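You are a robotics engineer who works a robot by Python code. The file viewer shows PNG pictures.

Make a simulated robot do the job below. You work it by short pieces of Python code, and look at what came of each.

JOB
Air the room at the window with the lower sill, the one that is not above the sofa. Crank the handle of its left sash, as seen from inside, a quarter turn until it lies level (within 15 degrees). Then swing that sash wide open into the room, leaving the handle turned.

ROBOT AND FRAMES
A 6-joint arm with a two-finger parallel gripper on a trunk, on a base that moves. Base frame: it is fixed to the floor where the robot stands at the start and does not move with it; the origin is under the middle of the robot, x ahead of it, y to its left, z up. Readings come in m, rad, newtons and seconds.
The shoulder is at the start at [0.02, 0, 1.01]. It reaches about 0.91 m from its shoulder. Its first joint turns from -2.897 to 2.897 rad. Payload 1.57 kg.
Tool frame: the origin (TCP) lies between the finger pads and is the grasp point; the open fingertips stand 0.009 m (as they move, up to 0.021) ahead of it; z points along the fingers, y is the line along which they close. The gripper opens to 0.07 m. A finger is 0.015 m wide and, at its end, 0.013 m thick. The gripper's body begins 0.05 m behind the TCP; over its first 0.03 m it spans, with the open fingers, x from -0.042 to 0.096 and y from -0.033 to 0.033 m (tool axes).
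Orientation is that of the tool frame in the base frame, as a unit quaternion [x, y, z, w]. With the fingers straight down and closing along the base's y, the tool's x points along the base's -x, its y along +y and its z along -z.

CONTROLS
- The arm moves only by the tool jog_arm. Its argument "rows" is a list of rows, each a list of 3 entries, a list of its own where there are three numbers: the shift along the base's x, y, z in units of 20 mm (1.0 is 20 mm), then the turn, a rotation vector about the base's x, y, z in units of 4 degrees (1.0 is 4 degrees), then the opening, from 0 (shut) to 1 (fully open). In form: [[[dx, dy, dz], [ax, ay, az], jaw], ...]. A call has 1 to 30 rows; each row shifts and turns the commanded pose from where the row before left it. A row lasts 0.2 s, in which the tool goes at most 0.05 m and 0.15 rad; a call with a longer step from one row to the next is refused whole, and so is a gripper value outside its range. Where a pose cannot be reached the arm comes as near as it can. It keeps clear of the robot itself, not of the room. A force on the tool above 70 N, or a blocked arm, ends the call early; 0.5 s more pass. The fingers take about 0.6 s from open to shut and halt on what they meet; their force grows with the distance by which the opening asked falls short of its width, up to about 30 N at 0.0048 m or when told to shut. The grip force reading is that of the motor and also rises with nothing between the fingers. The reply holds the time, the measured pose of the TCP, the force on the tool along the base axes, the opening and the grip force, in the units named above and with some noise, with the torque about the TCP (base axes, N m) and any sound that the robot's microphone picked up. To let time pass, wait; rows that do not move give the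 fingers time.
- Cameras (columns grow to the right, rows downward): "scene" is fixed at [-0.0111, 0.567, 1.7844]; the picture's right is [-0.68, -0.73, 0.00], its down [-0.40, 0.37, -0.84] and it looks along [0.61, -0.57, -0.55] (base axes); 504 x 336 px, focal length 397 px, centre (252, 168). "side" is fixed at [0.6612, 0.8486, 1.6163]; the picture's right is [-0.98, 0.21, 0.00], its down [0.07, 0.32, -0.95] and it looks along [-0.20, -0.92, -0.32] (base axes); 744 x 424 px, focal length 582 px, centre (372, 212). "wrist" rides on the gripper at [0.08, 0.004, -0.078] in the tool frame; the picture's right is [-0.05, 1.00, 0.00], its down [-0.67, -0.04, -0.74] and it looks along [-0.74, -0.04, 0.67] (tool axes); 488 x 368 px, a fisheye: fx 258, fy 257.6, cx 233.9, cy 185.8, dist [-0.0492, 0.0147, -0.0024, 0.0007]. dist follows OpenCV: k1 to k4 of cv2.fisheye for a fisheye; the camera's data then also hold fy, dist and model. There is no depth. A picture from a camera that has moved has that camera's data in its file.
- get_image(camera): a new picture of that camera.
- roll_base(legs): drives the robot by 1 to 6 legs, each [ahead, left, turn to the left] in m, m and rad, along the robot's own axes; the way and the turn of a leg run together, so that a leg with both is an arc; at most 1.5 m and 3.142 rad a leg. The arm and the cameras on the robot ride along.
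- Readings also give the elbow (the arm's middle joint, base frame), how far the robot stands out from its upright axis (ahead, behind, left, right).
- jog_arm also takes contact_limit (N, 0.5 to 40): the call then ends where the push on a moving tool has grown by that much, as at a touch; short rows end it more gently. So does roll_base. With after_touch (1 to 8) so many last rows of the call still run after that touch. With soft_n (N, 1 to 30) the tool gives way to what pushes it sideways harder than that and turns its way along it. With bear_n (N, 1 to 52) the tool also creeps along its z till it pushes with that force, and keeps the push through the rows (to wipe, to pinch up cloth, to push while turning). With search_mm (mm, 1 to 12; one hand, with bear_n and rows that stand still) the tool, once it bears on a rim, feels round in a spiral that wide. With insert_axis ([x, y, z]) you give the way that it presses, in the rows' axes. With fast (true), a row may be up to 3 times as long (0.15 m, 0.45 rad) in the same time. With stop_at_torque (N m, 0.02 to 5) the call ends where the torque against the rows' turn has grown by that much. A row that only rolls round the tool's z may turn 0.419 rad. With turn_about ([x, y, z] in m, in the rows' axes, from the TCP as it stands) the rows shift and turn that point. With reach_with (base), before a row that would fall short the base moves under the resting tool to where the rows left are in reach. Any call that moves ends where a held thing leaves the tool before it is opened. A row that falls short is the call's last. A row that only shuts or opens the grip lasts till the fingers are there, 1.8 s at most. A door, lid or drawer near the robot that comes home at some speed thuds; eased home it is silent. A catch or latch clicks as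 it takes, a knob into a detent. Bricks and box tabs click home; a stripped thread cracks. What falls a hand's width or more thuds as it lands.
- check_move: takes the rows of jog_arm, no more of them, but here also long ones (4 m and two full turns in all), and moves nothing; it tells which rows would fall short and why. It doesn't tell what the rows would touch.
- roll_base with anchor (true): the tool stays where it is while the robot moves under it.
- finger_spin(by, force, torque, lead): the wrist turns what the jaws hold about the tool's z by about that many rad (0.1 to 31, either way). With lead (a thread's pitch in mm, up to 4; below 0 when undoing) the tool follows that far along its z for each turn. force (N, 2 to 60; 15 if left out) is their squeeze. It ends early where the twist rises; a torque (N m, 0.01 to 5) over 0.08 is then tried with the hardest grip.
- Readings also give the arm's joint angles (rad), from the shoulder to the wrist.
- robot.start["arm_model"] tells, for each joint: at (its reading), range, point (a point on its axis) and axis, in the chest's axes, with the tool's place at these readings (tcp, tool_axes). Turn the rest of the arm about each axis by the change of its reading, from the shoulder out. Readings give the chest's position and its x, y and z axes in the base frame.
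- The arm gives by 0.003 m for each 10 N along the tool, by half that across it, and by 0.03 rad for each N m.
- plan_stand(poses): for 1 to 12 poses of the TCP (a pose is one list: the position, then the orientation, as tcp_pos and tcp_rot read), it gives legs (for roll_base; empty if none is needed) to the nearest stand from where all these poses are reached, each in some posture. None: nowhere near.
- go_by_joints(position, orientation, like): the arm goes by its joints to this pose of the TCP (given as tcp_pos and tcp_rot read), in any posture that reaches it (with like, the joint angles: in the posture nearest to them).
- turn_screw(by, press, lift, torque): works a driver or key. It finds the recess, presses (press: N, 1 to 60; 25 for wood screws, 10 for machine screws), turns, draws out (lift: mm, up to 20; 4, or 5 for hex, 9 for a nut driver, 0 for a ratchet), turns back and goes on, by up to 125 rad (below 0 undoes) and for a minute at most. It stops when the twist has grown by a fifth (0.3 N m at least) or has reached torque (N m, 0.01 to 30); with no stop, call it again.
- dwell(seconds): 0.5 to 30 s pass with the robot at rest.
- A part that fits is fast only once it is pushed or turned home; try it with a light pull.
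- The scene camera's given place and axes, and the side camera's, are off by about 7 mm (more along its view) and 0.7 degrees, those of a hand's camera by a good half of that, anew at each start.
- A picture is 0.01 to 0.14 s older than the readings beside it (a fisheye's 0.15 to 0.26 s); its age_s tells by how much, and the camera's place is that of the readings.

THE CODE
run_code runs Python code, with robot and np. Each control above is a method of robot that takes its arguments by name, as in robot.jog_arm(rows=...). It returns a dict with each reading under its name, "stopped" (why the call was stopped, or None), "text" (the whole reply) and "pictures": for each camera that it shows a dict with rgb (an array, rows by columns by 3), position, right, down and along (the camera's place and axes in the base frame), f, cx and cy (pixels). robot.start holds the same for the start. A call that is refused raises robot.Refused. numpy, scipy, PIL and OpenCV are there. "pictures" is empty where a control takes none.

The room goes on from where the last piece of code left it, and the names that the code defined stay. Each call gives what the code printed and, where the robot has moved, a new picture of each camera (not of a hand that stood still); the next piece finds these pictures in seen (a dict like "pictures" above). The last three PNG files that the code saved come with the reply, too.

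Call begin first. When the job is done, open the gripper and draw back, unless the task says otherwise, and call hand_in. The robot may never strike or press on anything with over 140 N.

Request:
begin()

```text
The code runs in /workdir/runs/start0.
clock: 0.0
tcp_pos: [0.3381, 0.2172, 1.1477]
tcp_rot: [0.0, 1.0, -0.001, 0.0]
ft_force: [0.5, -0.3, 0.4]
torque: [0.02, 0.02, -0.02]
opening: 0.0694
grasp_force: 0.0
joint angles: [-0.597, -0.033, 0.0, 1.799, 0.0, 1.375, 0.597]
elbow: [0.04, 0.0167, 1.3737]
robot x, y, heading: [-0.0017, 0.0008, -0.005]
stands out: [0.393, 0.375, 0.333, 0.331]
chest position: [0.0005, 0.0009, 1.0083]
chest axes: [[1.0, 0.0, -0.0007], [0.0, 1.0, -0.0013], [0.0007, 0.0013, 1.0]]
at 0 s; pictures: scene, wrist, side
```

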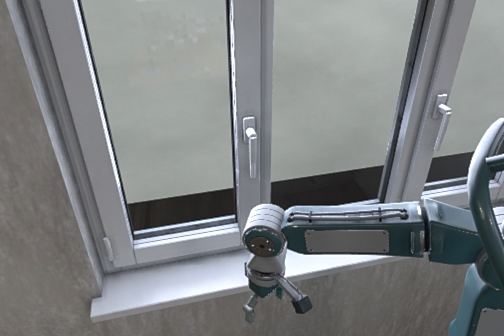

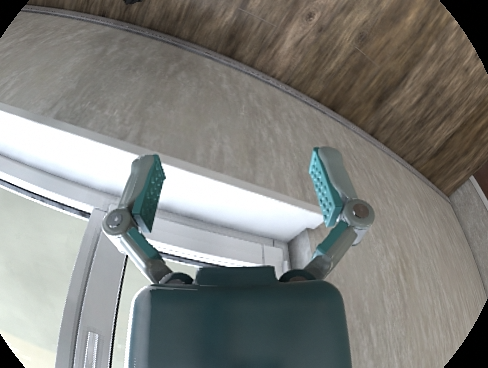

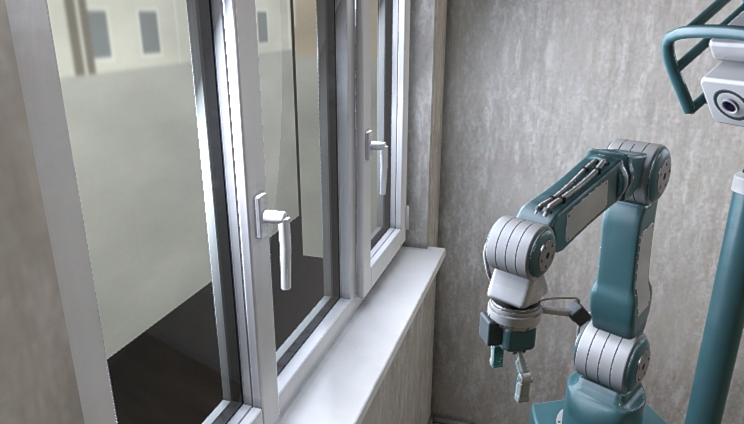

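```python
import pprint
from PIL import Image
s=robot.start
for k,v in s.items():
    if k!='pictures': print(k, v)
for c,p in s['pictures'].items():
    print(c,{k:v for k,v in p.items() if k!='rgb'})
    im=Image.fromarray(p['rgb']); im=im.resize((im.width*2,im.height*2),Image.LANCZOS); im.save(f'{c}0.png')
```

```text
stopped None
text clock: 0.0
tcp_pos: [0.3381, 0.2172, 1.1477]
tcp_rot: [0.0, 1.0, -0.001, 0.0]
ft_force: [0.5, -0.3, 0.4]
torque: [0.02, 0.02, -0.02]
opening: 0.0694
grasp_force: 0.0
joint angles: [-0.597, -0.033, 0.0, 1.799, 0.0, 1.375, 0.597]
elbow: [0.04, 0.0167, 1.3737]
robot x, y, heading: [-0.0017, 0.0008, -0.005]
stands out: [0.393, 0.375, 0.333, 0.331]
chest position: [0.0005, 0.0009, 1.0083]
chest axes: [[1.0, 0.0, -0.0007], [0.0, 1.0, -0.0013], [0.0007, 0.0013, 1.0]]
clock 0.0
tcp_pos [0.3381, 0.2172, 1.1477]
tcp_rot [0.0, 1.0, -0.001, 0.0]
ft_force [0.5, -0.3, 0.4]
torque [0.02, 0.02, -0.02]
opening 0.0694
grasp_force 0.0
joint angles [-0.597, -0.033, 0.0, 1.799, 0.0, 1.375, 0.597]
elbow [0.04, 0.0167, 1.3737]
robot x, y, heading [-0.0017, 0.0008, -0.005]
stands out [0.393, 0.375, 0.333, 0.331]
chest position [0.0005, 0.0009, 1.0083]
chest axes [[1.0, 0.0, -0.0007], [0.0, 1.0, -0.0013], [0.0007, 0.0013, 1.0]]
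arm_model {'at': [-0.5969, -0.03334, 0.0, 1.79891, 0.00017, 1.37584, 0.5969], 'range': [[-2.86234, 2.86234], [-1.46608, 2.05949], [0.0, 0.0], [0.03491, 2.56563], [-2.86234, 2.86234], [-2.00713, 2.00713], [-3.00197, 3.00197]], 'point': [[0.0194, -0.0011, -0.1664], [0.0193, -0.0013, 0.0011], [0.0162, -0.0035, 0.1097], [0.0405, 0.0128, 0.3644], [0.1395, 0.08, 0.3797], [0.337, 0.2143, 0.3329], [0.337, 0.2144, 0.2629]], 'axis': [[0.0007, 0.0013, -1.0], [-0.5621, 0.8271, 0.0007], [0.0, 0.0, 0.0], [-0.5621, 0.8271, 0.0007], [0.8116, 0.5517, -0.1922], [-0.562, 0.8271, 0.0009], [0.0008, 0.0017, -1.0]], 'slides': [False, False, False, False, False, False, False], 'tcp': [0.3371, 0.2146, 0.1418], 'tool_axes': [[-1.0, 0.0, -0.0008], [0.0, 1.0, 0.0017], [0.0008, 0.0017, -1.0]]}
scene {'position': array([-0.0111,  0.567 ,  1.7844]), 'right': array([-0.6781, -0.7349,  0.    ]), 'down': array([-0.4032,  0.372 , -0.8361]), 'along': array([ 0.6145, -0.567 , -0.5486]), 'f': 397.2, 'cx': 252.0, 'cy': 168.0, 'age_s': 0.026}
wrist {'position': array([0.2583, 0.2226, 1.2277]), 'right': array([ 5.250e-02,  9.986e-01, -6.000e-04]), 'down': array([ 0.6667, -0.0347,  0.7445]), 'along': array([ 0.7435, -0.0395, -0.6676]), 'f': 258.0, 'cx': 233.9, 'cy': 185.8, 'fy': 257.6, 'dist': array([-0.0492,  0.0147, -0.0024,  0.0007]), 'model': 'fisheye', 'age_s': 0.236}
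side {'position': array([0.6612, 0.8486, 1.6163]), 'right': array([-0.9778,  0.2095,  0.    ]), 'down': array([ 0.068 ,  0.3174, -0.9459]), 'along': array([-0.1982, -0.9249, -0.3246]), 'f': 582.5, 'cx': 372.0, 'cy': 212.0, 'age_s': 0.019}
at 0 s; pictures: scene0.png, wrist0.png, side0.png
```

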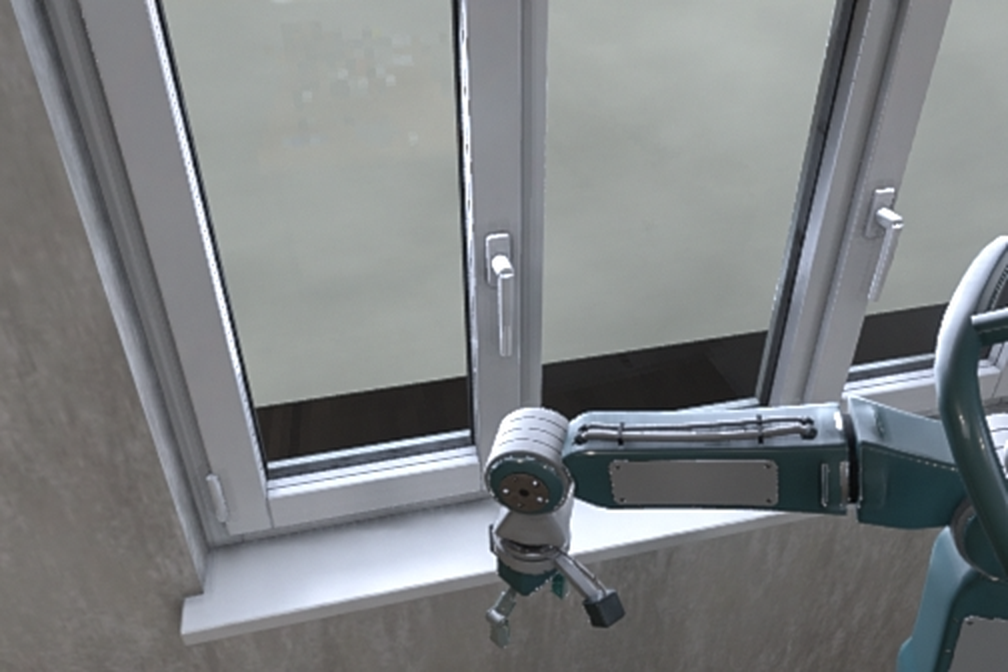

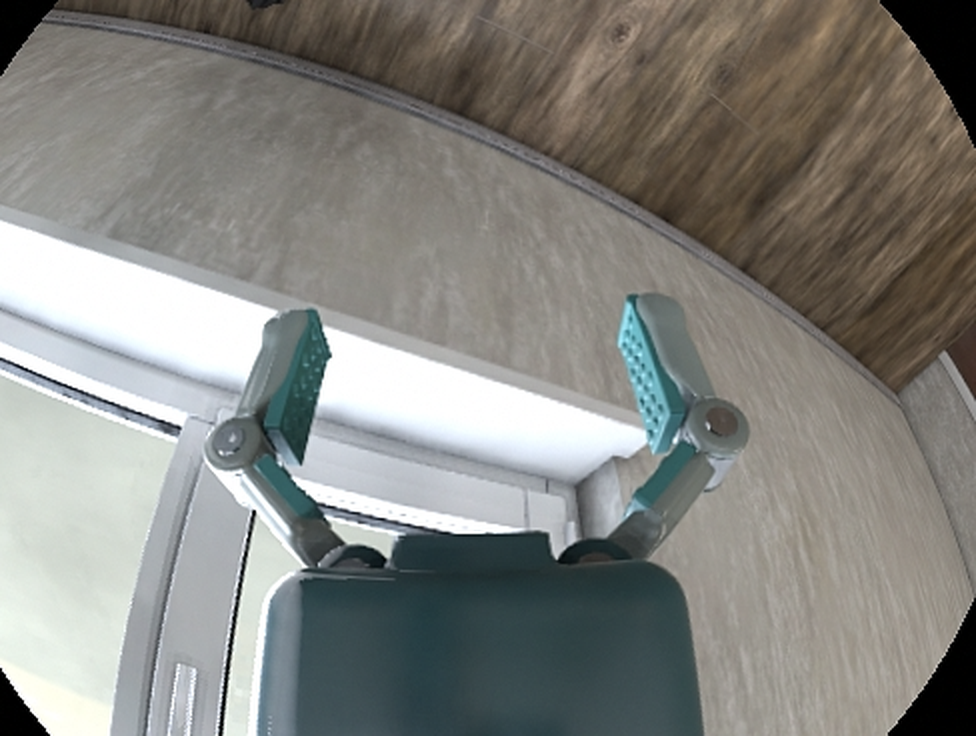

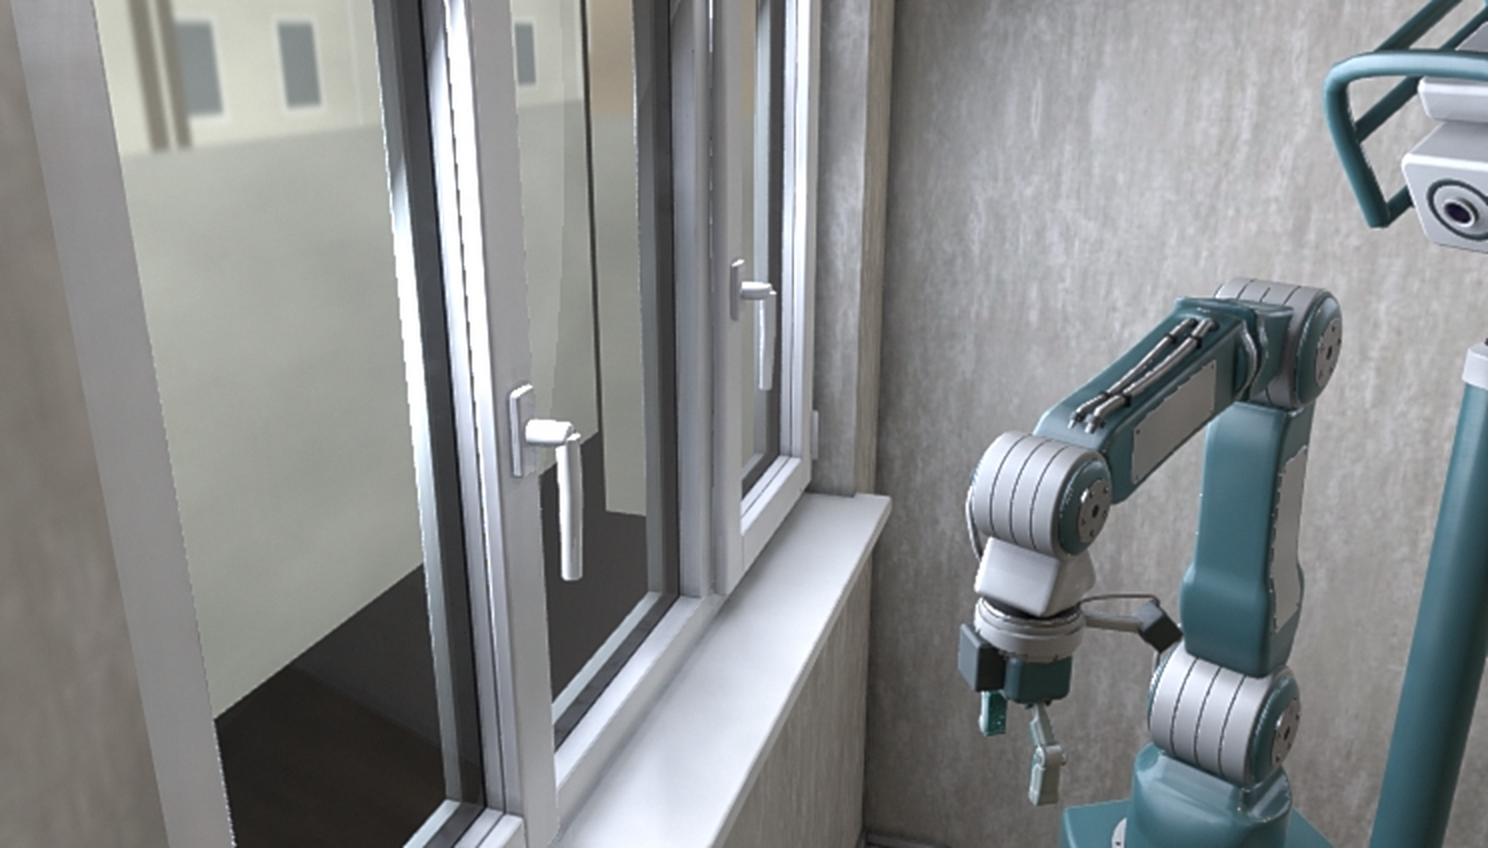

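```python
import cv2
from scipy.spatial.transform import Rotation as R
np.set_printoptions(precision=4,suppress=True)
def ray(p,u,v):
    if p.get('model')=='fisheye':
        K=np.array([[p['f'],0,p['cx']],[0,p['fy'],p['cy']],[0,0,1]])
        x=(u-p['cx'])/p['f']; y=(v-p['cy'])/p['fy']; td=np.hypot(x,y); k=p['dist']; t=td
        for _ in range(20):
            t=td/(1+k[0]*t**2+k[1]*t**4+k[2]*t**6+k[3]*t**8)
        if td<1e-9: d=np.array([0,0,1.])
        else: d=np.array([np.sin(t)*x/td,np.sin(t)*y/td,np.cos(t)])
    else:
        d=np.array([(u-p['cx'])/p['f'],(v-p['cy'])/p['f'],1.])
    w=d[0]*np.array(p['right'])+d[1]*np.array(p['down'])+d[2]*np.array(p['along'])
    return np.array(p['position']),w/np.linalg.norm(w)
def proj(p,X):
    d=np.array(X)-np.array(p['position']); x,y,z=d@p['right'],d@p['down'],d@p['along']
    if p.get('model')=='fisheye':
        r=np.hypot(x,y); t=np.arctan2(r,z); k=p['dist']; td=t*(1+k[0]*t**2+k[1]*t**4+k[2]*t**6+k[3]*t**8)
        return np.array([p['cx']+p['f']*td*x/r,p['cy']+p['fy']*td*y/r])
    return np.array([p['cx']+p['f']*x/z,p['cy']+p['f']*y/z])
def tri(rays):
    A=np.zeros((3,3));b=np.zeros(3)
    for o,d in rays:
        M=np.eye(3)-np.outer(d,d);A+=M;b+=M@o
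    X=np.linalg.solve(A,b)
    return X,[np.linalg.norm(np.cross(X-o,d)) for o,d in rays]
def crop(p,u0,v0,u1,v1,name,s=6,marks=[]):
    from PIL import ImageDraw
    im=Image.fromarray(p['rgb']).crop((u0,v0,u1,v1)).resize(((u1-u0)*s,(v1-v0)*s),Image.BICUBIC)
    d=ImageDraw.Draw(im)
    st=10 if (u1-u0)<=160 else 20
    for u in range((u0//st+1)*st,u1,st):
        d.line([((u-u0)*s,0),((u-u0)*s,8)],fill=(255,0,0)); d.text(((u-u0)*s+2,8),str(u),fill=(255,0,0))
    for v in range((v0//st+1)*st,v1,st):
        d.line([(0,(v-v0)*s),(8,(v-v0)*s)],fill=(255,0,0)); d.text((10,(v-v0)*s-5),str(v),fill=(255,0,0))
    for m in marks:
        x,y=(m[0]-u0)*s,(m[1]-v0)*s
        d.ellipse([x-3,y-3,x+3,y+3],outline=(0,255,0))
    im.save(name)
P0=robot.start['pictures']
crop(P0['scene'],210,100,290,200,'a.png',8)
crop(P0['side'],230,175,320,305,'b.png',7)
sc,sd=P0['scene'],P0['side']
for n,a,b in [('hub front',(253,135.5),(287,217)),('tip',(253,177),(286,289)),('rose top',(249.5,117),(262,192.5)),
  ('R hub front',(448,111),(386,145)),('R tip',(437,150),(383,194)),('R rose top',(443,94),(369,130.5))]:
    print(n,tri([ray(sc,*a),ray(sd,*b)]))
```

```text
hub front (array([ 0.6124, -0.0116,  1.3182]), [np.float64(0.002284007178286455), np.float64(0.002284007178286315)])
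tip (array([ 0.619 , -0.0179,  1.1909]), [np.float64(0.0009083087647298996), np.float64(0.0009083087647298456)])
rose top (array([ 0.6468, -0.0317,  1.3517]), [np.float64(0.0001938338328232355), np.float64(0.0001938338328229614)])
R hub front (array([ 0.3458, -0.4758,  1.3234]), [np.float64(0.006159259508820234), np.float64(0.0061592595088201885)])
R tip (array([ 0.3491, -0.4888,  1.1968]), [np.float64(0.005051761360745514), np.float64(0.005051761360745487)])
R rose top (array([ 0.3809, -0.5035,  1.3538]), [np.float64(0.005598257504648777), np.float64(0.005598257504649004)])
at 0 s; pictures: a.png, b.png
```

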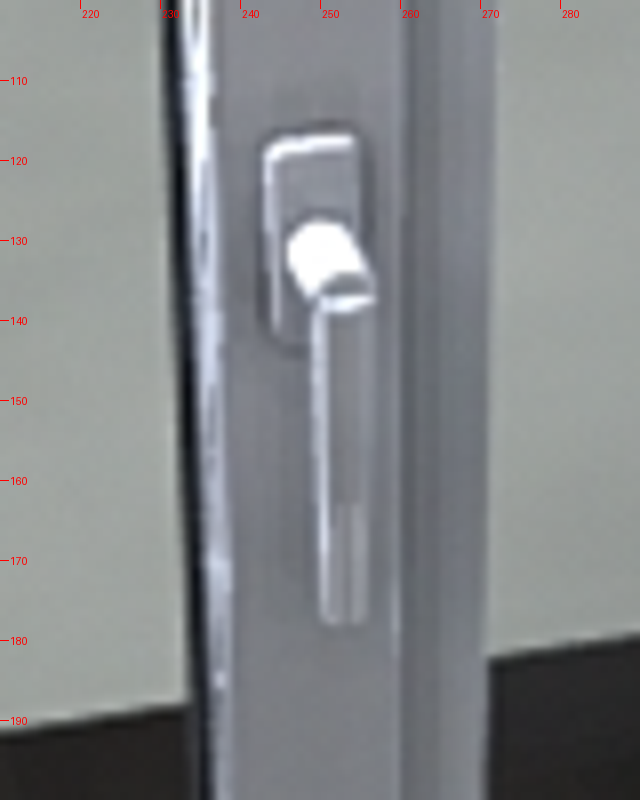

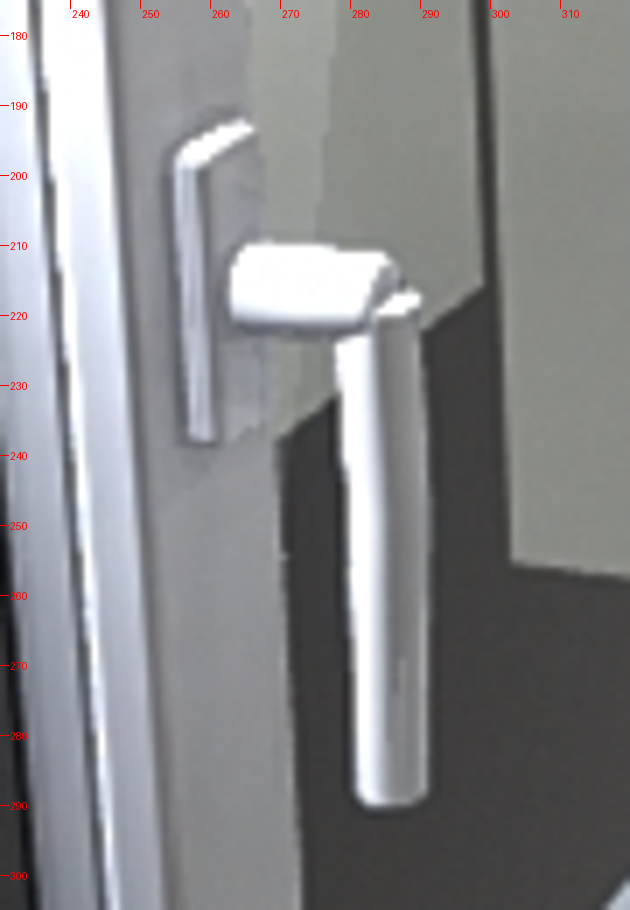

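```python
def onplane(p,u,v,X0,nn):
    o,d=ray(p,u,v); return o+d*((np.array(X0)-o)@nn/(d@nn))
tW=np.array([0.6468-0.3809,-0.0317+0.5035,0]);tW/=np.linalg.norm(tW)
nW=np.array([-tW[1],tW[0],0]); Z=np.array([0,0,1.])
print(tW,nW,np.degrees(np.arctan2(-nW[1],-nW[0])))
O=np.array([0.6468,-0.0317,0])-0.005*nW
def W(X): X=np.array(X)-O; return np.array([X@tW,X@nW,X[2]])
print('robot',W([0,0,0]),'scene cam',W(sc['position']),'side',W(sd['position']))
for n,uv in [('hinge top',(106,238)),('hinge bot',(112,260)),('sash BL',(114,267)),('glass BL',(134,240)),('glass BR',(236,222)),('sash right edge',(260,160))]:
    print(n,W(onplane(sc,*uv,O,nW)))
for z in (0.9,0.93,0.96,1.0):
    print(z,[W(onplane(sc,*uv,[0,0,z],Z)) for uv in [(91,317),(92,299),(105,274),(240,286)]],[W(onplane(sd,*uv,[0,0,z],Z)) for uv in [(445,249),(360,424),(405,246)]])
wr=P0['wrist']
for uv in [(20,9),(140,33),(300,90),(448,197),(472,176)]:
    print(uv,W(onplane(wr,*uv,[0,0,0],Z)))
print(W(onplane(sd,432,420,[0,0,0],Z)))
crop(P0['scene'],70,200,170,330,'a.png',7)
```

```text
[0.491  0.8712 0.    ] [-0.8712  0.491   0.    ] -29.405010635044206
robot [-0.2899  0.584   0.    ] scene cam [0.1986 0.8721 1.7844] side [0.774  0.4247 1.6163]
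hinge top [0.4021 0.     1.0296]
hinge bot [ 0.4021 -0.      0.9449]
sash BL [ 0.4019 -0.      0.9164]
glass BL [0.3315 0.     1.0068]
glass BR [ 0.0406 -0.      1.0147]
sash right edge [-0.0295 -0.      1.2187]
0.9 [array([0.4545, 0.1473, 0.9   ]), array([0.4575, 0.0886, 0.9   ]), array([0.4295, 0.0053, 0.9   ]), array([0.0594, 0.1374, 0.9   ])] [array([-0.9404,  0.1348,  0.9   ]), array([-0.0658,  0.1398,  0.9   ]), array([-0.9268,  0.0065,  0.9   ])]
0.93 [array([0.4458, 0.1719, 0.93  ]), array([0.4487, 0.1152, 0.93  ]), array([0.4217, 0.0347, 0.93  ]), array([0.0641, 0.1623, 0.93  ])] [array([-0.8686,  0.147 ,  0.93  ]), array([-0.0306,  0.1518,  0.93  ]), array([-0.8556,  0.024 ,  0.93  ])]
0.96 [array([0.4371, 0.1965, 0.96  ]), array([0.4399, 0.1418, 0.96  ]), array([0.4139, 0.0641, 0.96  ]), array([0.0689, 0.1873, 0.96  ])] [array([-0.7968,  0.1591,  0.96  ]), array([0.0045, 0.1637, 0.96  ]), array([-0.7844,  0.0415,  0.96  ])]
1.0 [array([0.4255, 0.2293, 1.    ]), array([0.4282, 0.1772, 1.    ]), array([0.4034, 0.1033, 1.    ]), array([0.0752, 0.2205, 1.    ])] [array([-0.701 ,  0.1753,  1.    ]), array([0.0514, 0.1796, 1.    ]), array([-0.6894,  0.0649,  1.    ])]
(20, 9) [-1.0824  0.0335  0.    ]
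(140, 33) [-0.2636  0.0351  0.    ]
(300, 90) [0.6138 0.0855 0.    ]
(448, 197) [2.7455 0.0904 0.    ]
(472, 176) [2.7579 0.4633 0.    ]
[-1.2344  0.062   0.    ]
at 0 s; pictures: a.png
```

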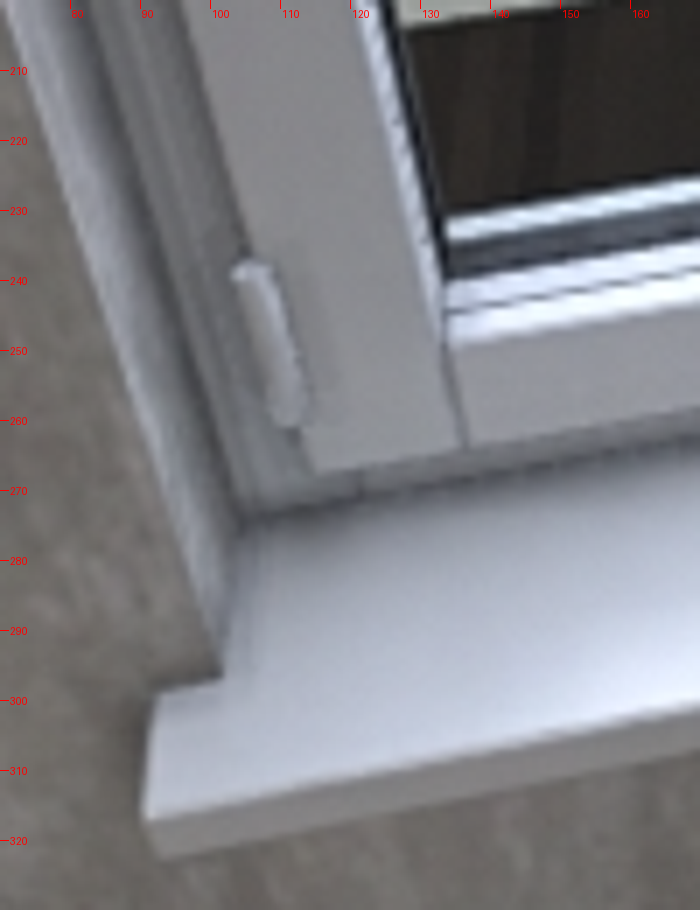

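```python
last=dict(robot.start)
def upd(r,pr=True):
    global last
    last=r
    if pr:
        print({k:r.get(k) for k in ['clock','tcp_pos','tcp_rot','ft_force','torque','opening','grasp_force','joint angles','robot x, y, heading','stopped']})
    return r
def cur(): return np.array(last['tcp_pos']),R.from_quat(last['tcp_rot'])
def rows_to(p,Rt,jaw,step=0.02,astep=0.1,frm=None):
    p0,R0=frm if frm is not None else cur()
    dp=np.array(p)-p0; rv=(Rt*R0.inv()).as_rotvec()
    n=int(max(1,np.ceil(np.linalg.norm(dp)/step),np.ceil(np.linalg.norm(rv)/astep)))
    return [[list(map(float,dp/n/0.02)),list(map(float,np.degrees(rv)/n/4)),jaw] for _ in range(n)]
def move(p,Rt,jaw,step=0.02,astep=0.1,**kw):
    rows=rows_to(p,Rt,jaw,step,astep)
    for i in range(0,len(rows),30):
        r=upd(robot.jog_arm(rows=rows[i:i+30],**kw),False)
        if r['stopped']: break
    return upd(r)
def snap(c,name=None,flip=False,s=2):
    r=robot.get_image(camera=c); p=r['pictures'][c]
    if name:
        im=Image.fromarray(p['rgb'])
        if flip: im=im.rotate(180)
        im.resize((im.width*s,im.height*s),Image.LANCZOS).save(name)
    return p
p0,R0=cur()
def lookR(az,tilt): return R.from_euler('z',az,degrees=True)*R.from_euler('y',-tilt,degrees=True)*R.from_quat([0,1,0,0])
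print(robot.check_move(rows=rows_to([0.28,0.30,1.2],lookR(80,35),1.0))['text'])
r=move([0.28,0.30,1.2],lookR(80,35),1.0)
robot.dwell(seconds=0.5)
L1=snap('wrist','l1.png',True)
```

```text
every row is in reach
{'clock': 4.3, 'tcp_pos': [0.281, 0.3005, 1.2017], 'tcp_rot': [-0.613, 0.73, 0.195, 0.231], 'ft_force': [0.0, 0.5, 0.0], 'torque': [0.01, 0.0, 0.0], 'opening': 0.0694, 'grasp_force': 0.1, 'joint angles': [-0.668, -0.251, 0.0, 1.957, 0.471, 1.005, -0.895], 'robot x, y, heading': [-0.0017, 0.0008, -0.005], 'stopped': None}
at 5 s; pictures: scene, wrist, side, l1.png
```

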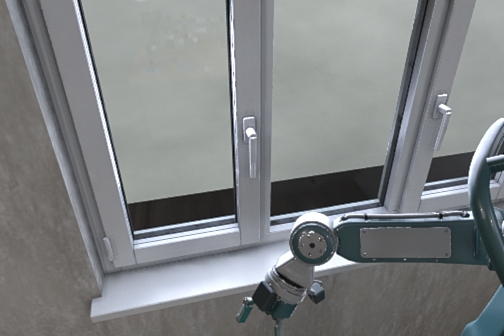

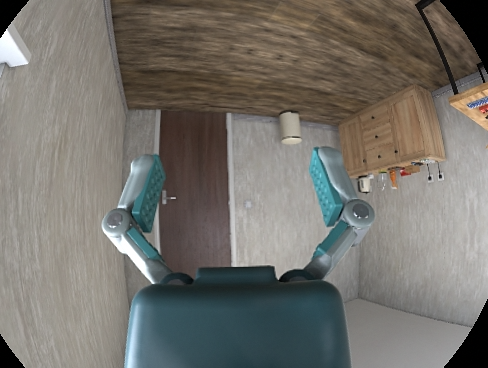

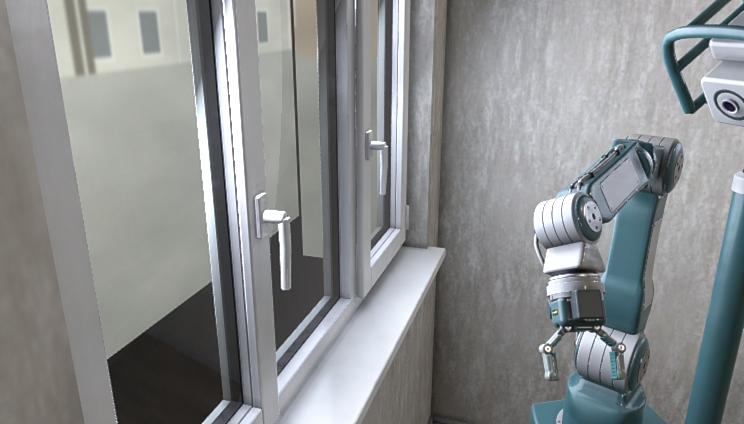

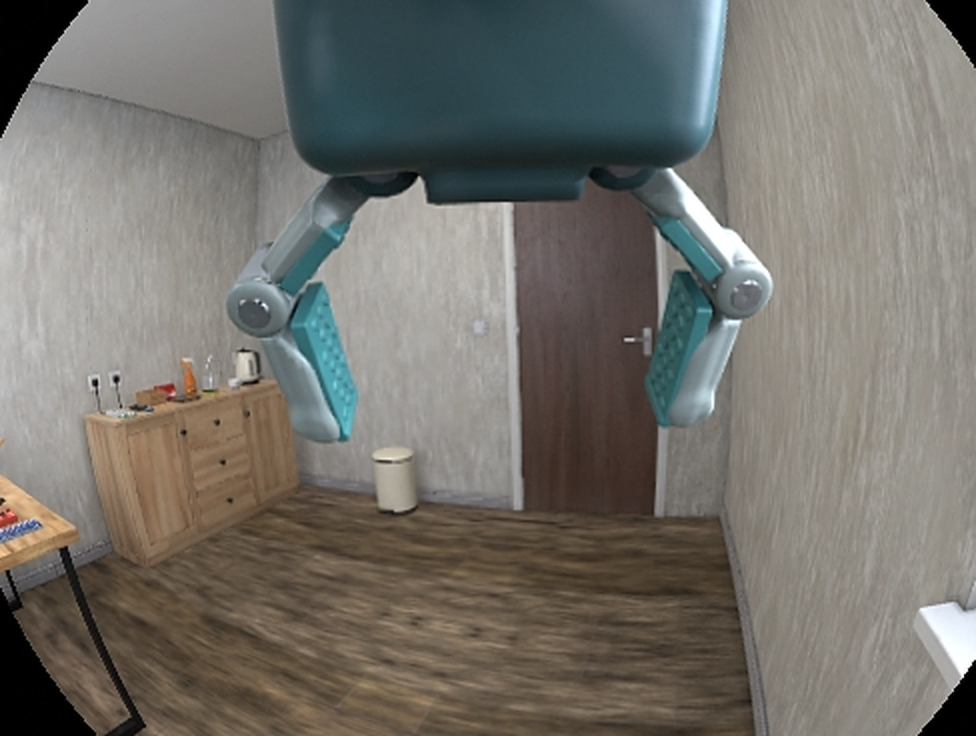

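```python
print(robot.check_move(rows=rows_to([0.12,0.42,1.22],lookR(155,30),1.0))['text'])
r=move([0.12,0.42,1.22],lookR(155,30),1.0)
robot.dwell(seconds=0.5)
L2=snap('wrist','l2.png',True)
```

```text
every row is in reach
{'clock': 8.1, 'tcp_pos': [0.1193, 0.4187, 1.2215], 'tcp_rot': [0.944, -0.208, -0.252, -0.055], 'ft_force': [0.4, 0.5, 0.4], 'torque': [0.01, 0.0, 0.03], 'opening': 0.0694, 'grasp_force': 0.0, 'joint angles': [-1.112, 0.058, 0.0, 1.564, 0.524, 1.541, -1.618], 'robot x, y, heading': [-0.0017, 0.0008, -0.005], 'stopped': None}
at 9 s; pictures: scene, wrist, side, l2.png
```

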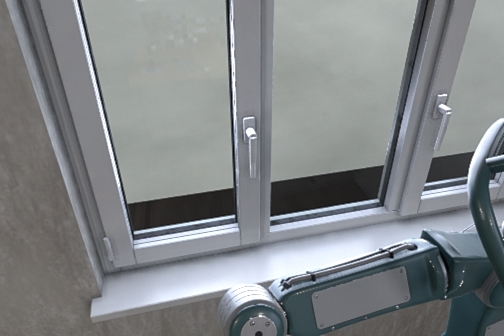

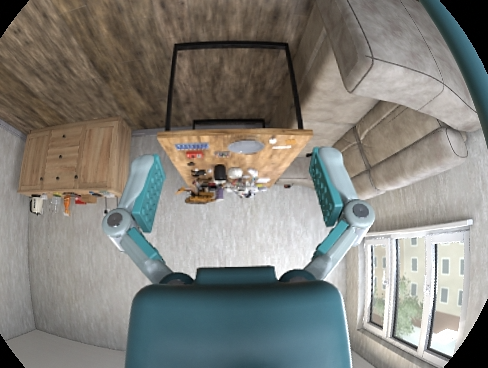

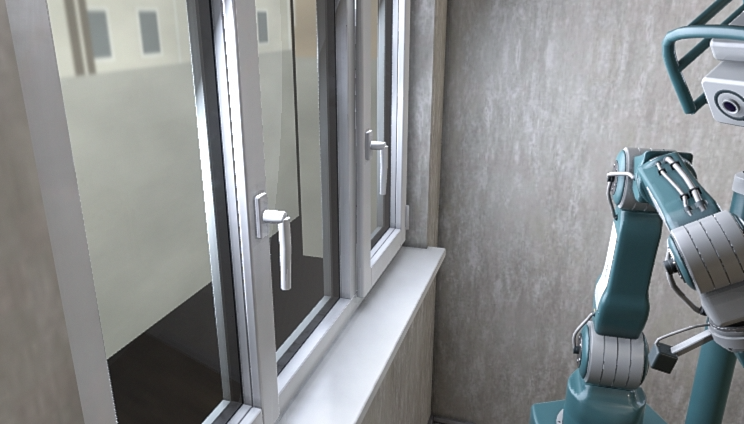

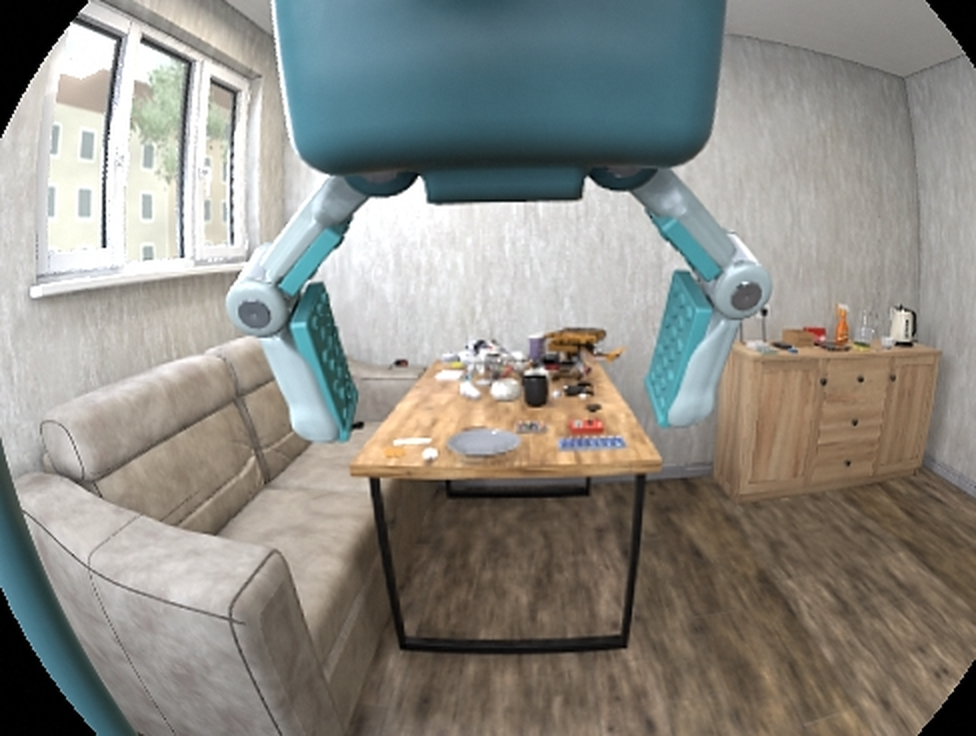

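```python
def fl(u,v): return (488-u/2,368-v/2)
for n,uv,z in [('table foot L',(402,648),0),('table foot R',(628,648),0),('table top L',(352,466),0.75),('table top R',(660,462),0.75),('sofa foot',(345,730),0),('sofa arm',(275,550),0.62),('sofa arm2',(232,605),0.62),('sofa arm3',(20,490),0.65)]:
    print(n,W(onplane(L2,*fl(*uv),[0,0,z],Z)))
print('L1 table foot',W(onplane(L1,*fl(143,726),[0,0,0],Z)))
print('table top R tri',W(tri([ray(L1,*fl(78,532)),ray(L2,*fl(660,462))])[0]))
am=robot.start['arm_model']
idx=[0,1,3,4,5,6]
at=np.array(am['at'])[idx]; rng=np.array(am['range'])[idx]; pts=np.array(am['point'])[idx]; axs=np.array(am['axis'])[idx]
axs/=np.linalg.norm(axs,axis=1)[:,None]
T0=np.array(am['tcp']); A0=R.from_matrix(np.array(am['tool_axes']).T)
def fk(q,full=False):
    Rm=np.eye(3);t=np.zeros(3);J=[]
    for i in range(6):
        J.append((Rm@pts[i]+t,Rm@axs[i]))
        Ri=R.from_rotvec(axs[i]*(q[i]-at[i])).as_matrix()
        t=t+Rm@(pts[i]-Ri@pts[i]);Rm=Rm@Ri
    p=Rm@T0+t;Ro=Rm@A0.as_matrix()
    return (p,Ro,J) if full else (p,Ro)
def ik(p,Rt,q0,base=(0,0,0),it=40):
    Rb=R.from_euler('z',base[2]); pc=Rb.inv().apply(np.array(p)-[base[0],base[1],1.0083]); Rc=(Rb.inv()*Rt).as_matrix()
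    q=np.array(q0,float)
    for _ in range(it):
        pp,Ro,J=fk(q,True)
        e=np.r_[pc-pp,0.3*R.from_matrix(Rc@Ro.T).as_rotvec()]
        if np.linalg.norm(e)<1e-4: break
        Jm=np.array([np.r_[np.cross(a,pp-o),0.3*a] for o,a in J]).T
        dq=Jm.T@np.linalg.solve(Jm@Jm.T+1e-4*np.eye(6),e)
        q=np.clip(q+dq*min(1,0.4/np.abs(dq).max()),rng[:,0],rng[:,1])
    return q,np.linalg.norm(e)
def qnow(): return np.array(last['joint angles'])[idx]
print(fk(qnow())[0]+last['chest position'],last['tcp_pos'])
print(last['text'])
print('cage',tri([ray(sd,668,45),ray(sc,495,122)]),tri([ray(sd,690,110),ray(sc,492,265)]),tri([ray(sd,668,45),ray(sc,475,175)]))
```

```text
table foot L [-0.302   1.8465  0.    ]
table foot R [0.4609 1.8426 0.    ]
table top L [-0.3118  1.726   0.75  ]
table top R [0.4604 1.7266 0.75  ]
sofa foot [-0.3972  1.4418  0.    ]
sofa arm [-0.4593  1.4974  0.62  ]
sofa arm2 [-0.4596  1.2686  0.62  ]
sofa arm3 [-1.5927  1.4882  0.65  ]
L1 table foot [0.445  1.8443 0.    ]
table top R tri [0.4764 1.7728 0.7256]
[0.1188 0.4154 1.2243] [0.1193, 0.4187, 1.2215]
clock: 8.1
tcp_pos: [0.1193, 0.4187, 1.2215]
tcp_rot: [0.944, -0.208, -0.252, -0.055]
ft_force: [0.4, 0.5, 0.4]
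torque: [0.01, 0.0, 0.03]
opening: 0.0694
grasp_force: 0.0
joint angles: [-1.112, 0.058, 0.0, 1.564, 0.524, 1.541, -1.618]
elbow: [0.0473, 0.0526, 1.37]
joints allow a turn about the tool's z of: [4.538, -1.396]
robot x, y, heading: [-0.0017, 0.0008, -0.005]
stands out: [0.374, 0.375, 0.465, 0.331]
chest position: [0.0014, 0.0021, 1.009]
chest axes: [[1.0, 0.0, -0.0004], [0.0, 1.0, -0.002], [0.0004, 0.002, 1.0]]
cage (array([0.0912, 0.1162, 1.5822]), [np.float64(0.009760182406618979), np.float64(0.009760182406618918)]) (array([0.0452, 0.1544, 1.4715]), [np.float64(0.021519574011285115), np.float64(0.021519574011285285)]) (array([0.0938, 0.1437, 1.559 ]), [np.float64(0.01882714519764394), np.float64(0.018827145197643773)])
at 9 s; pictures: none, as the robot has not moved
```

```python
def B(t,n,z): return O+t*tW+n*nW+z*Z
head0=np.arctan2(-nW[1],-nW[0])
def pose(phi,th,r=0.08,nn=0.045,hub=None,hinge=None):
    hub=B(0,nn,1.318) if hub is None else hub
    hinge=B(0.402,0.005,0) if hinge is None else hinge
    Rg=R.from_matrix(np.array([-Z,tW,-nW]).T)
    Rp=R.from_rotvec(-nW*np.radians(phi)); Rs=R.from_rotvec(-Z*np.radians(th))
    p=hub+Rp.apply(-Z*r)
    return hinge+Rs.apply(p-hinge),Rs*Rp*Rg
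seq=[(0,0),(30,0),(60,0),(90,0),(90,15),(90,30),(90,45),(90,60),(90,75),(90,90)]
for st in [(0.25,0.78,0),(0.35,0.75,0),(0.45,0.72,0),(0.7,0.8,0),(0.85,0.8,-20)]:
    b=B(st[0],st[1],0); base=(b[0],b[1],head0+np.radians(st[2]))
    q=np.array([0,0.3,1.5,0.5,-0.5,0]); print(st)
    for s_ in seq:
        p,Rt=pose(*s_); q,e=ik(p,Rt,q,base)
        J=fk(q,True)[2]; el=R.from_euler('z',base[2]).apply(J[2][0])+[base[0],base[1],1.008]
        print('  ',s_,q.round(2),round(e,4),W(el).round(2))
```

```text
(0.25, 0.78, 0)
   (0, 0) [ 0.44  0.56  1.27 -1.06 -0.51  1.  ] 0.0 [0.15 0.56 1.3 ]
   (30, 0) [ 0.38  0.51  1.33 -0.98 -0.46  1.45] 0.0001 [0.17 0.57 1.31]
   (60, 0) [ 0.33  0.47  1.32 -1.02 -0.39  2.03] 0.0 [0.18 0.57 1.32]
   (90, 0) [ 0.31  0.45  1.23 -1.24 -0.33  2.79] 0.0001 [0.19 0.58 1.32]
   (90, 15) [ 0.21  0.18  1.61  0.22 -0.22  1.36] 0.0001 [0.23 0.66 1.36]
   (90, 30) [ 0.02  0.    1.82  1.14 -0.56  0.5 ] 0.0 [0.25 0.72 1.37]
   (90, 45) [-0.24 -0.05  1.88  1.42 -1.05  0.3 ] 0.0 [0.25 0.74 1.37]
   (90, 60) [-0.49  0.04  1.78  1.56 -1.54  0.25] 0.0 [0.27 0.71 1.37]
   (90, 75) [-0.65  0.25  1.52  1.65 -1.95  0.21] 0.0 [0.32 0.66 1.35]
   (90, 90) [-0.74  0.56  1.06  1.61 -2.01  0.06] 0.1071 [0.4  0.59 1.3 ]
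(0.35, 0.75, 0)
   (0, 0) [ 0.61  0.64  1.14 -1.28 -0.64  1.21] 0.0 [0.21 0.53 1.28]
   (30, 0) [ 0.56  0.56  1.24 -1.21 -0.6   1.67] 0.0001 [0.23 0.54 1.29]
   (60, 0) [ 0.51  0.51  1.25 -1.25 -0.54  2.25] 0.0 [0.25 0.55 1.31]
   (90, 0) [ 0.5   0.49  1.17 -1.41 -0.5   2.96] 0.0 [0.25 0.55 1.31]
   (90, 15) [ 0.44  0.19  1.6  -0.7  -0.28  2.25] 0.0 [0.3  0.64 1.36]
   (90, 30) [ 0.29 -0.04  1.86  0.74 -0.35  0.85] 0.0 [0.34 0.71 1.37]
   (90, 45) [ 0.03 -0.16  1.99  1.3  -0.79  0.37] 0.0 [0.35 0.75 1.37]
   (90, 60) [-0.27 -0.14  1.97  1.5  -1.33  0.27] 0.0 [0.35 0.74 1.37]
   (90, 75) [-0.5   0.03  1.8   1.63 -1.8   0.26] 0.0 [0.37 0.69 1.37]
   (90, 90) [-0.62  0.28  1.48  1.7  -2.01  0.23] 0.0607 [0.43 0.62 1.35]
(0.45, 0.72, 0)
   (0, 0) [ 0.77  0.8   0.87 -1.47 -0.77  1.43] 0.0 [0.25 0.5  1.23]
   (30, 0) [ 0.72  0.69  1.04 -1.4  -0.73  1.87] 0.0001 [0.28 0.51 1.26]
   (60, 0) [ 0.68  0.61  1.08 -1.43 -0.69  2.43] 0.0 [0.3  0.51 1.28]
   (90, 0) [ 0.67  0.59  1.   -1.54 -0.67  3.  ] 0.0308 [0.3  0.52 1.29]
   (90, 15) [ 0.65  0.26  1.5  -1.14 -0.43  2.67] 0.0001 [0.37 0.6  1.35]
   (90, 30) [ 0.56  0.    1.82 -0.14 -0.26  1.71] 0.0 [0.43 0.67 1.37]
   (90, 45) [ 0.35 -0.19  2.02  1.07 -0.5   0.56] 0.0 [0.46 0.73 1.37]
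   (90, 60) [ 0.02 -0.26  2.08  1.42 -1.04  0.29] 0.0001 [0.45 0.76 1.37]
   (90, 75) [-0.28 -0.15  1.98  1.57 -1.59  0.26] 0.0 [0.44 0.72 1.37]
   (90, 90) [-0.46  0.06  1.76  1.69 -2.01  0.27] 0.0029 [0.48 0.65 1.37]
(0.7, 0.8, 0)
   (0, 0) [ 0.91  1.09  0.46 -1.74 -0.57  1.77] 0.1945 [0.43 0.57 1.14]
   (30, 0) [ 0.88  1.05  0.49 -1.76 -0.59  2.29] 0.1687 [0.44 0.57 1.15]
   (60, 0) [ 0.86  1.    0.51 -1.82 -0.61  2.72] 0.1626 [0.45 0.57 1.17]
   (90, 0) [ 0.82  0.91  0.61 -1.61 -0.61  3.  ] 0.2211 [0.47 0.57 1.2 ]
   (90, 15) [ 0.87  0.91  0.55 -1.95 -0.56  2.87] 0.2558 [0.46 0.58 1.2 ]
   (90, 30) [ 0.84  0.7   0.81 -1.73 -0.32  3.  ] 0.0906 [0.5  0.6  1.26]
   (90, 45) [ 0.75  0.37  1.34  0.22 -0.15  1.35] 0.0 [0.58 0.66 1.33]
   (90, 60) [ 0.59  0.18  1.61  1.15 -0.5   0.47] 0.0 [0.64 0.7  1.36]
   (90, 75) [ 0.37  0.11  1.7   1.4  -0.96  0.29] 0.0 [0.67 0.71 1.36]
   (90, 90) [ 0.14  0.18  1.62  1.54 -1.43  0.22] 0.0 [0.68 0.68 1.36]
(0.85, 0.8, -20)
   (0, 0) [ 0.65  1.13  0.43 -2.19 -0.35  2.24] 0.3526 [0.55 0.6  1.13]
   (30, 0) [ 0.64  1.1   0.45 -2.07 -0.48  2.58] 0.305 [0.56 0.59 1.14]
   (60, 0) [ 0.62  1.06  0.45 -2.09 -0.61  2.77] 0.2955 [0.57 0.59 1.15]
   (90, 0) [ 0.62  1.01  0.45 -2.13 -0.76  2.83] 0.3767 [0.57 0.6  1.17]
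   (90, 15) [ 0.64  0.98  0.45 -2.21 -0.59  2.85] 0.3523 [0.57 0.61 1.18]
   (90, 30) [ 0.63  1.06  0.25 -2.33 -0.54  3.  ] 0.2723 [0.56 0.6  1.15]
   (90, 45) [ 0.57  0.78  0.69 -2.19 -0.16  3.  ] 0.2294 [0.62 0.61 1.24]
   (90, 60) [ 0.46  0.46  1.21 -1.95  0.26  3.  ] 0.1577 [0.7  0.65 1.32]
   (90, 75) [ 0.29  0.31  1.44 -1.78  0.69  3.  ] 0.1239 [0.75 0.66 1.34]
   (90, 90) [ 0.08  0.3   1.45 -1.65  1.15  3.  ] 0.1009 [0.78 0.65 1.34]
at 9 s; pictures: none, as the robot has not moved
```

```python
def base_now(): return np.array(last['robot x, y, heading'])
def leg_to(b):
    c=base_now(); d=R.from_euler('z',-c[2]).apply([b[0]-c[0],b[1]-c[1],0]); return [float(d[0]),float(d[1]),0.0]
b=B(0.42,0.76,0)
l=leg_to(b); print(l)
r=upd(robot.roll_base(legs=[l]))
if not r['stopped']:
    r=upd(robot.roll_base(legs=[[0,0,float(head0-base_now()[2])]]))
print(r['text']); print(W([*base_now()[:2],0]))
for c,p in r['pictures'].items(): print(c,p['position'],p['along'])
```

```text
[0.19345470732414843, 0.7050577067516859, 0.0]
{'clock': 12.7, 'tcp_pos': [0.3176, 1.1188, 1.2226], 'tcp_rot': [0.943, -0.209, -0.252, -0.057], 'ft_force': [0.1, 0.5, 0.8], 'torque': [0.0, 0.01, 0.0], 'opening': 0.0694, 'grasp_force': 0.1, 'joint angles': [-1.11, 0.054, 0.0, 1.567, 0.522, 1.538, -1.618], 'robot x, y, heading': [0.1978, 0.7058, -0.002], 'stopped': None}
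{'clock': 14.9, 'tcp_pos': [0.5057, 1.0075, 1.2227], 'tcp_rot': [0.859, -0.442, -0.229, -0.118], 'ft_force': [-0.5, -0.2, 0.9], 'torque': [0.03, 0.01, -0.02], 'opening': 0.0694, 'grasp_force': 0.1, 'joint angles': [-1.112, 0.054, 0.0, 1.566, 0.522, 1.539, -1.618], 'robot x, y, heading': [0.197, 0.7043, -0.521], 'stopped': None}
clock: 14.9
tcp_pos: [0.5057, 1.0075, 1.2227]
tcp_rot: [0.859, -0.442, -0.229, -0.118]
ft_force: [-0.5, -0.2, 0.9]
torque: [0.03, 0.01, -0.02]
opening: 0.0694
grasp_force: 0.1
joint angles: [-1.112, 0.054, 0.0, 1.566, 0.522, 1.539, -1.618]
elbow: [0.2634, 0.7288, 1.3697]
robot x, y, heading: [0.197, 0.7043, -0.521]
stands out: [0.357, 0.371, 0.463, 0.321]
chest position: [0.1986, 0.7064, 1.0075]
chest axes: [[0.8692, -0.4944, -0.0004], [0.4944, 0.8692, -0.0013], [0.001, 0.0009, 1.0]]
[0.4203 0.7582 0.    ]
at 15 s; pictures: scene, wrist, side
```

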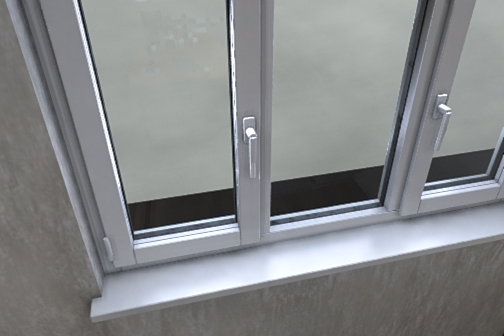

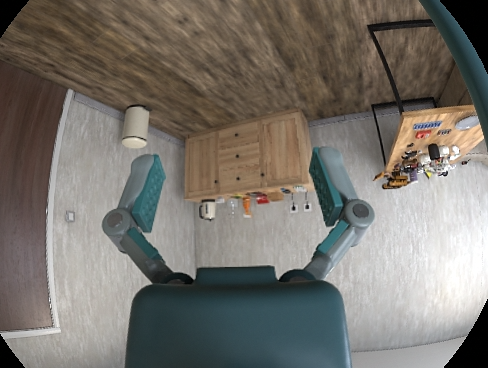

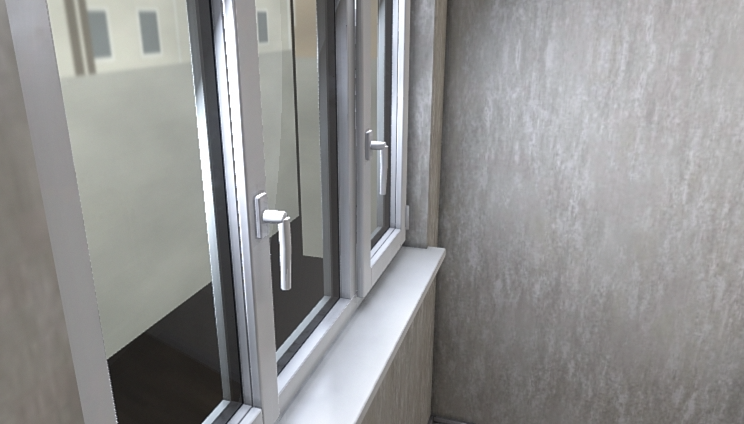

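```python
Rg=R.from_matrix(np.array([Z,-tW,-nW]).T)
def pose(phi,th,r=0.08,nn=0.045,hub=None,hinge=None):
    hub=B(0,nn,1.318) if hub is None else hub
    hinge=B(0.402,0.005,0) if hinge is None else hinge
    Rp=R.from_rotvec(-nW*np.radians(phi)); Rs=R.from_rotvec(-Z*np.radians(th))
    p=hub+Rp.apply(-Z*r)
    return hinge+Rs.apply(p-hinge),Rs*Rp*Rg
base=base_now()
q=np.array([0.7,0.7,1.0,-1.4,-0.7,-1.7])
for s_ in [(0,0),(30,0),(60,0),(90,0)]+[(90,a) for a in range(5,95,5)]:
    p,Rt=pose(*s_); q,e=ik(p,Rt,q,base)
    J=fk(q,True)[2]; el=R.from_euler('z',base[2]).apply(J[2][0])+[base[0],base[1],1.008]
    print('  ',s_,q.round(2),round(e,4),W(el).round(2))
pp=B(0.12,0.27,1.30)
q,e=ik(pp,Rg,np.array([0.7,0.3,1.5,-1.4,-0.7,-1.7]),base); print(q,e)
like=[q[0],q[1],0,q[2],q[3],q[4],q[5]]
```

```text
(0, 0) [ 0.69  0.84  0.8  -1.49 -0.7  -1.67] 0.0 [0.23 0.51 1.22]
   (30, 0) [ 0.64  0.73  0.96 -1.41 -0.65 -1.25] 0.0 [0.26 0.52 1.25]
   (60, 0) [ 0.6   0.66  1.   -1.45 -0.61 -0.68] 0.0 [0.27 0.53 1.27]
   (90, 0) [ 0.58  0.65  0.91 -1.59 -0.59  0.02] 0.0 [0.28 0.53 1.27]
   (90, 5) [ 0.58  0.52  1.12 -1.44 -0.5  -0.15] 0.0 [0.3  0.56 1.31]
   (90, 10) [ 0.57  0.41  1.3  -1.27 -0.42 -0.32] 0.0001 [0.32 0.59 1.33]
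   (90, 15) [ 0.55  0.31  1.44 -1.05 -0.34 -0.55] 0.0 [0.34 0.62 1.34]
   (90, 20) [ 0.53  0.21  1.56 -0.73 -0.28 -0.86] 0.0 [0.36 0.64 1.35]
   (90, 25) [ 0.49  0.13  1.67 -0.26 -0.24 -1.32] 0.0 [0.38 0.66 1.36]
   (90, 30) [ 0.44  0.05  1.76  0.3  -0.26 -1.86] 0.0 [0.39 0.69 1.37]
   (90, 35) [ 0.38 -0.01  1.84  0.73 -0.34 -2.27] 0.0 [0.41 0.71 1.37]
   (90, 40) [ 0.31 -0.07  1.9   1.   -0.46 -2.52] 0.0 [0.41 0.73 1.37]
   (90, 45) [ 0.22 -0.11  1.95  1.17 -0.61 -2.67] 0.0 [0.42 0.74 1.37]
   (90, 50) [ 0.13 -0.14  1.97  1.29 -0.77 -2.76] 0.0001 [0.42 0.75 1.37]
   (90, 55) [ 0.03 -0.15  1.98  1.38 -0.95 -2.82] 0.0 [0.42 0.76 1.37]
   (90, 60) [-0.07 -0.15  1.98  1.44 -1.13 -2.85] 0.0 [0.42 0.75 1.37]
   (90, 65) [-0.17 -0.12  1.95  1.5  -1.31 -2.87] 0.0 [0.42 0.75 1.37]
   (90, 70) [-0.26 -0.08  1.91  1.54 -1.48 -2.88] 0.0 [0.42 0.73 1.37]
   (90, 75) [-0.34 -0.03  1.86  1.59 -1.63 -2.88] 0.0 [0.43 0.71 1.37]
   (90, 80) [-0.4   0.04  1.79  1.62 -1.78 -2.88] 0.0 [0.44 0.69 1.37]
   (90, 85) [-0.45  0.11  1.7   1.66 -1.91 -2.89] 0.0 [0.45 0.67 1.36]
   (90, 90) [-0.49  0.19  1.59  1.68 -2.01 -2.9 ] 0.0114 [0.47 0.64 1.36]
[ 0.8128  0.0462  1.8239 -1.3035 -0.8609 -1.9706] 2.767115011876271e-06
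at 15 s; pictures: none, as the robot has not moved
```

```python
pp=B(0.2,0.32,1.33)
q,e=ik(pp,Rg,np.array([0.7,0.3,1.5,-1.4,-0.7,-1.7]),base); print(q,e)
like=[float(v) for v in [q[0],q[1],0,q[2],q[3],q[4],q[5]]]
r=upd(robot.go_by_joints(position=pp.tolist(),orientation=Rg.as_quat().tolist(),like=like))
print(r['text'])
```

```text
[ 0.7557 -0.2198  2.0107 -1.3476 -0.7879 -1.8842] 9.825784141529356e-05
{'clock': 20.4, 'tcp_pos': [0.4708, 0.2958, 1.3313], 'tcp_rot': [0.685, -0.178, 0.684, 0.177], 'ft_force': [0.2, -0.3, -0.8], 'torque': [0.02, -0.01, -0.07], 'opening': 0.0694, 'grasp_force': 0.1, 'joint angles': [0.771, -0.213, 0.0, 2.004, -1.354, -0.803, -1.874], 'robot x, y, heading': [0.1972, 0.7046, -0.521], 'stopped': None}
clock: 20.4
tcp_pos: [0.4708, 0.2958, 1.3313]
tcp_rot: [0.685, -0.178, 0.684, 0.177]
ft_force: [0.2, -0.3, -0.8]
torque: [0.02, -0.01, -0.07]
opening: 0.0694
grasp_force: 0.1
joint angles: [0.771, -0.213, 0.0, 2.004, -1.354, -0.803, -1.874]
elbow: [0.2049, 0.7335, 1.3718]
robot x, y, heading: [0.1972, 0.7046, -0.521]
stands out: [0.449, 0.371, 0.334, 0.321]
chest position: [0.1976, 0.7059, 1.0095]
chest axes: [[0.8693, -0.4943, -0.0005], [0.4943, 0.8693, -0.0002], [0.0005, 0.0, 1.0]]
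at 20 s; pictures: scene, wrist, side
```

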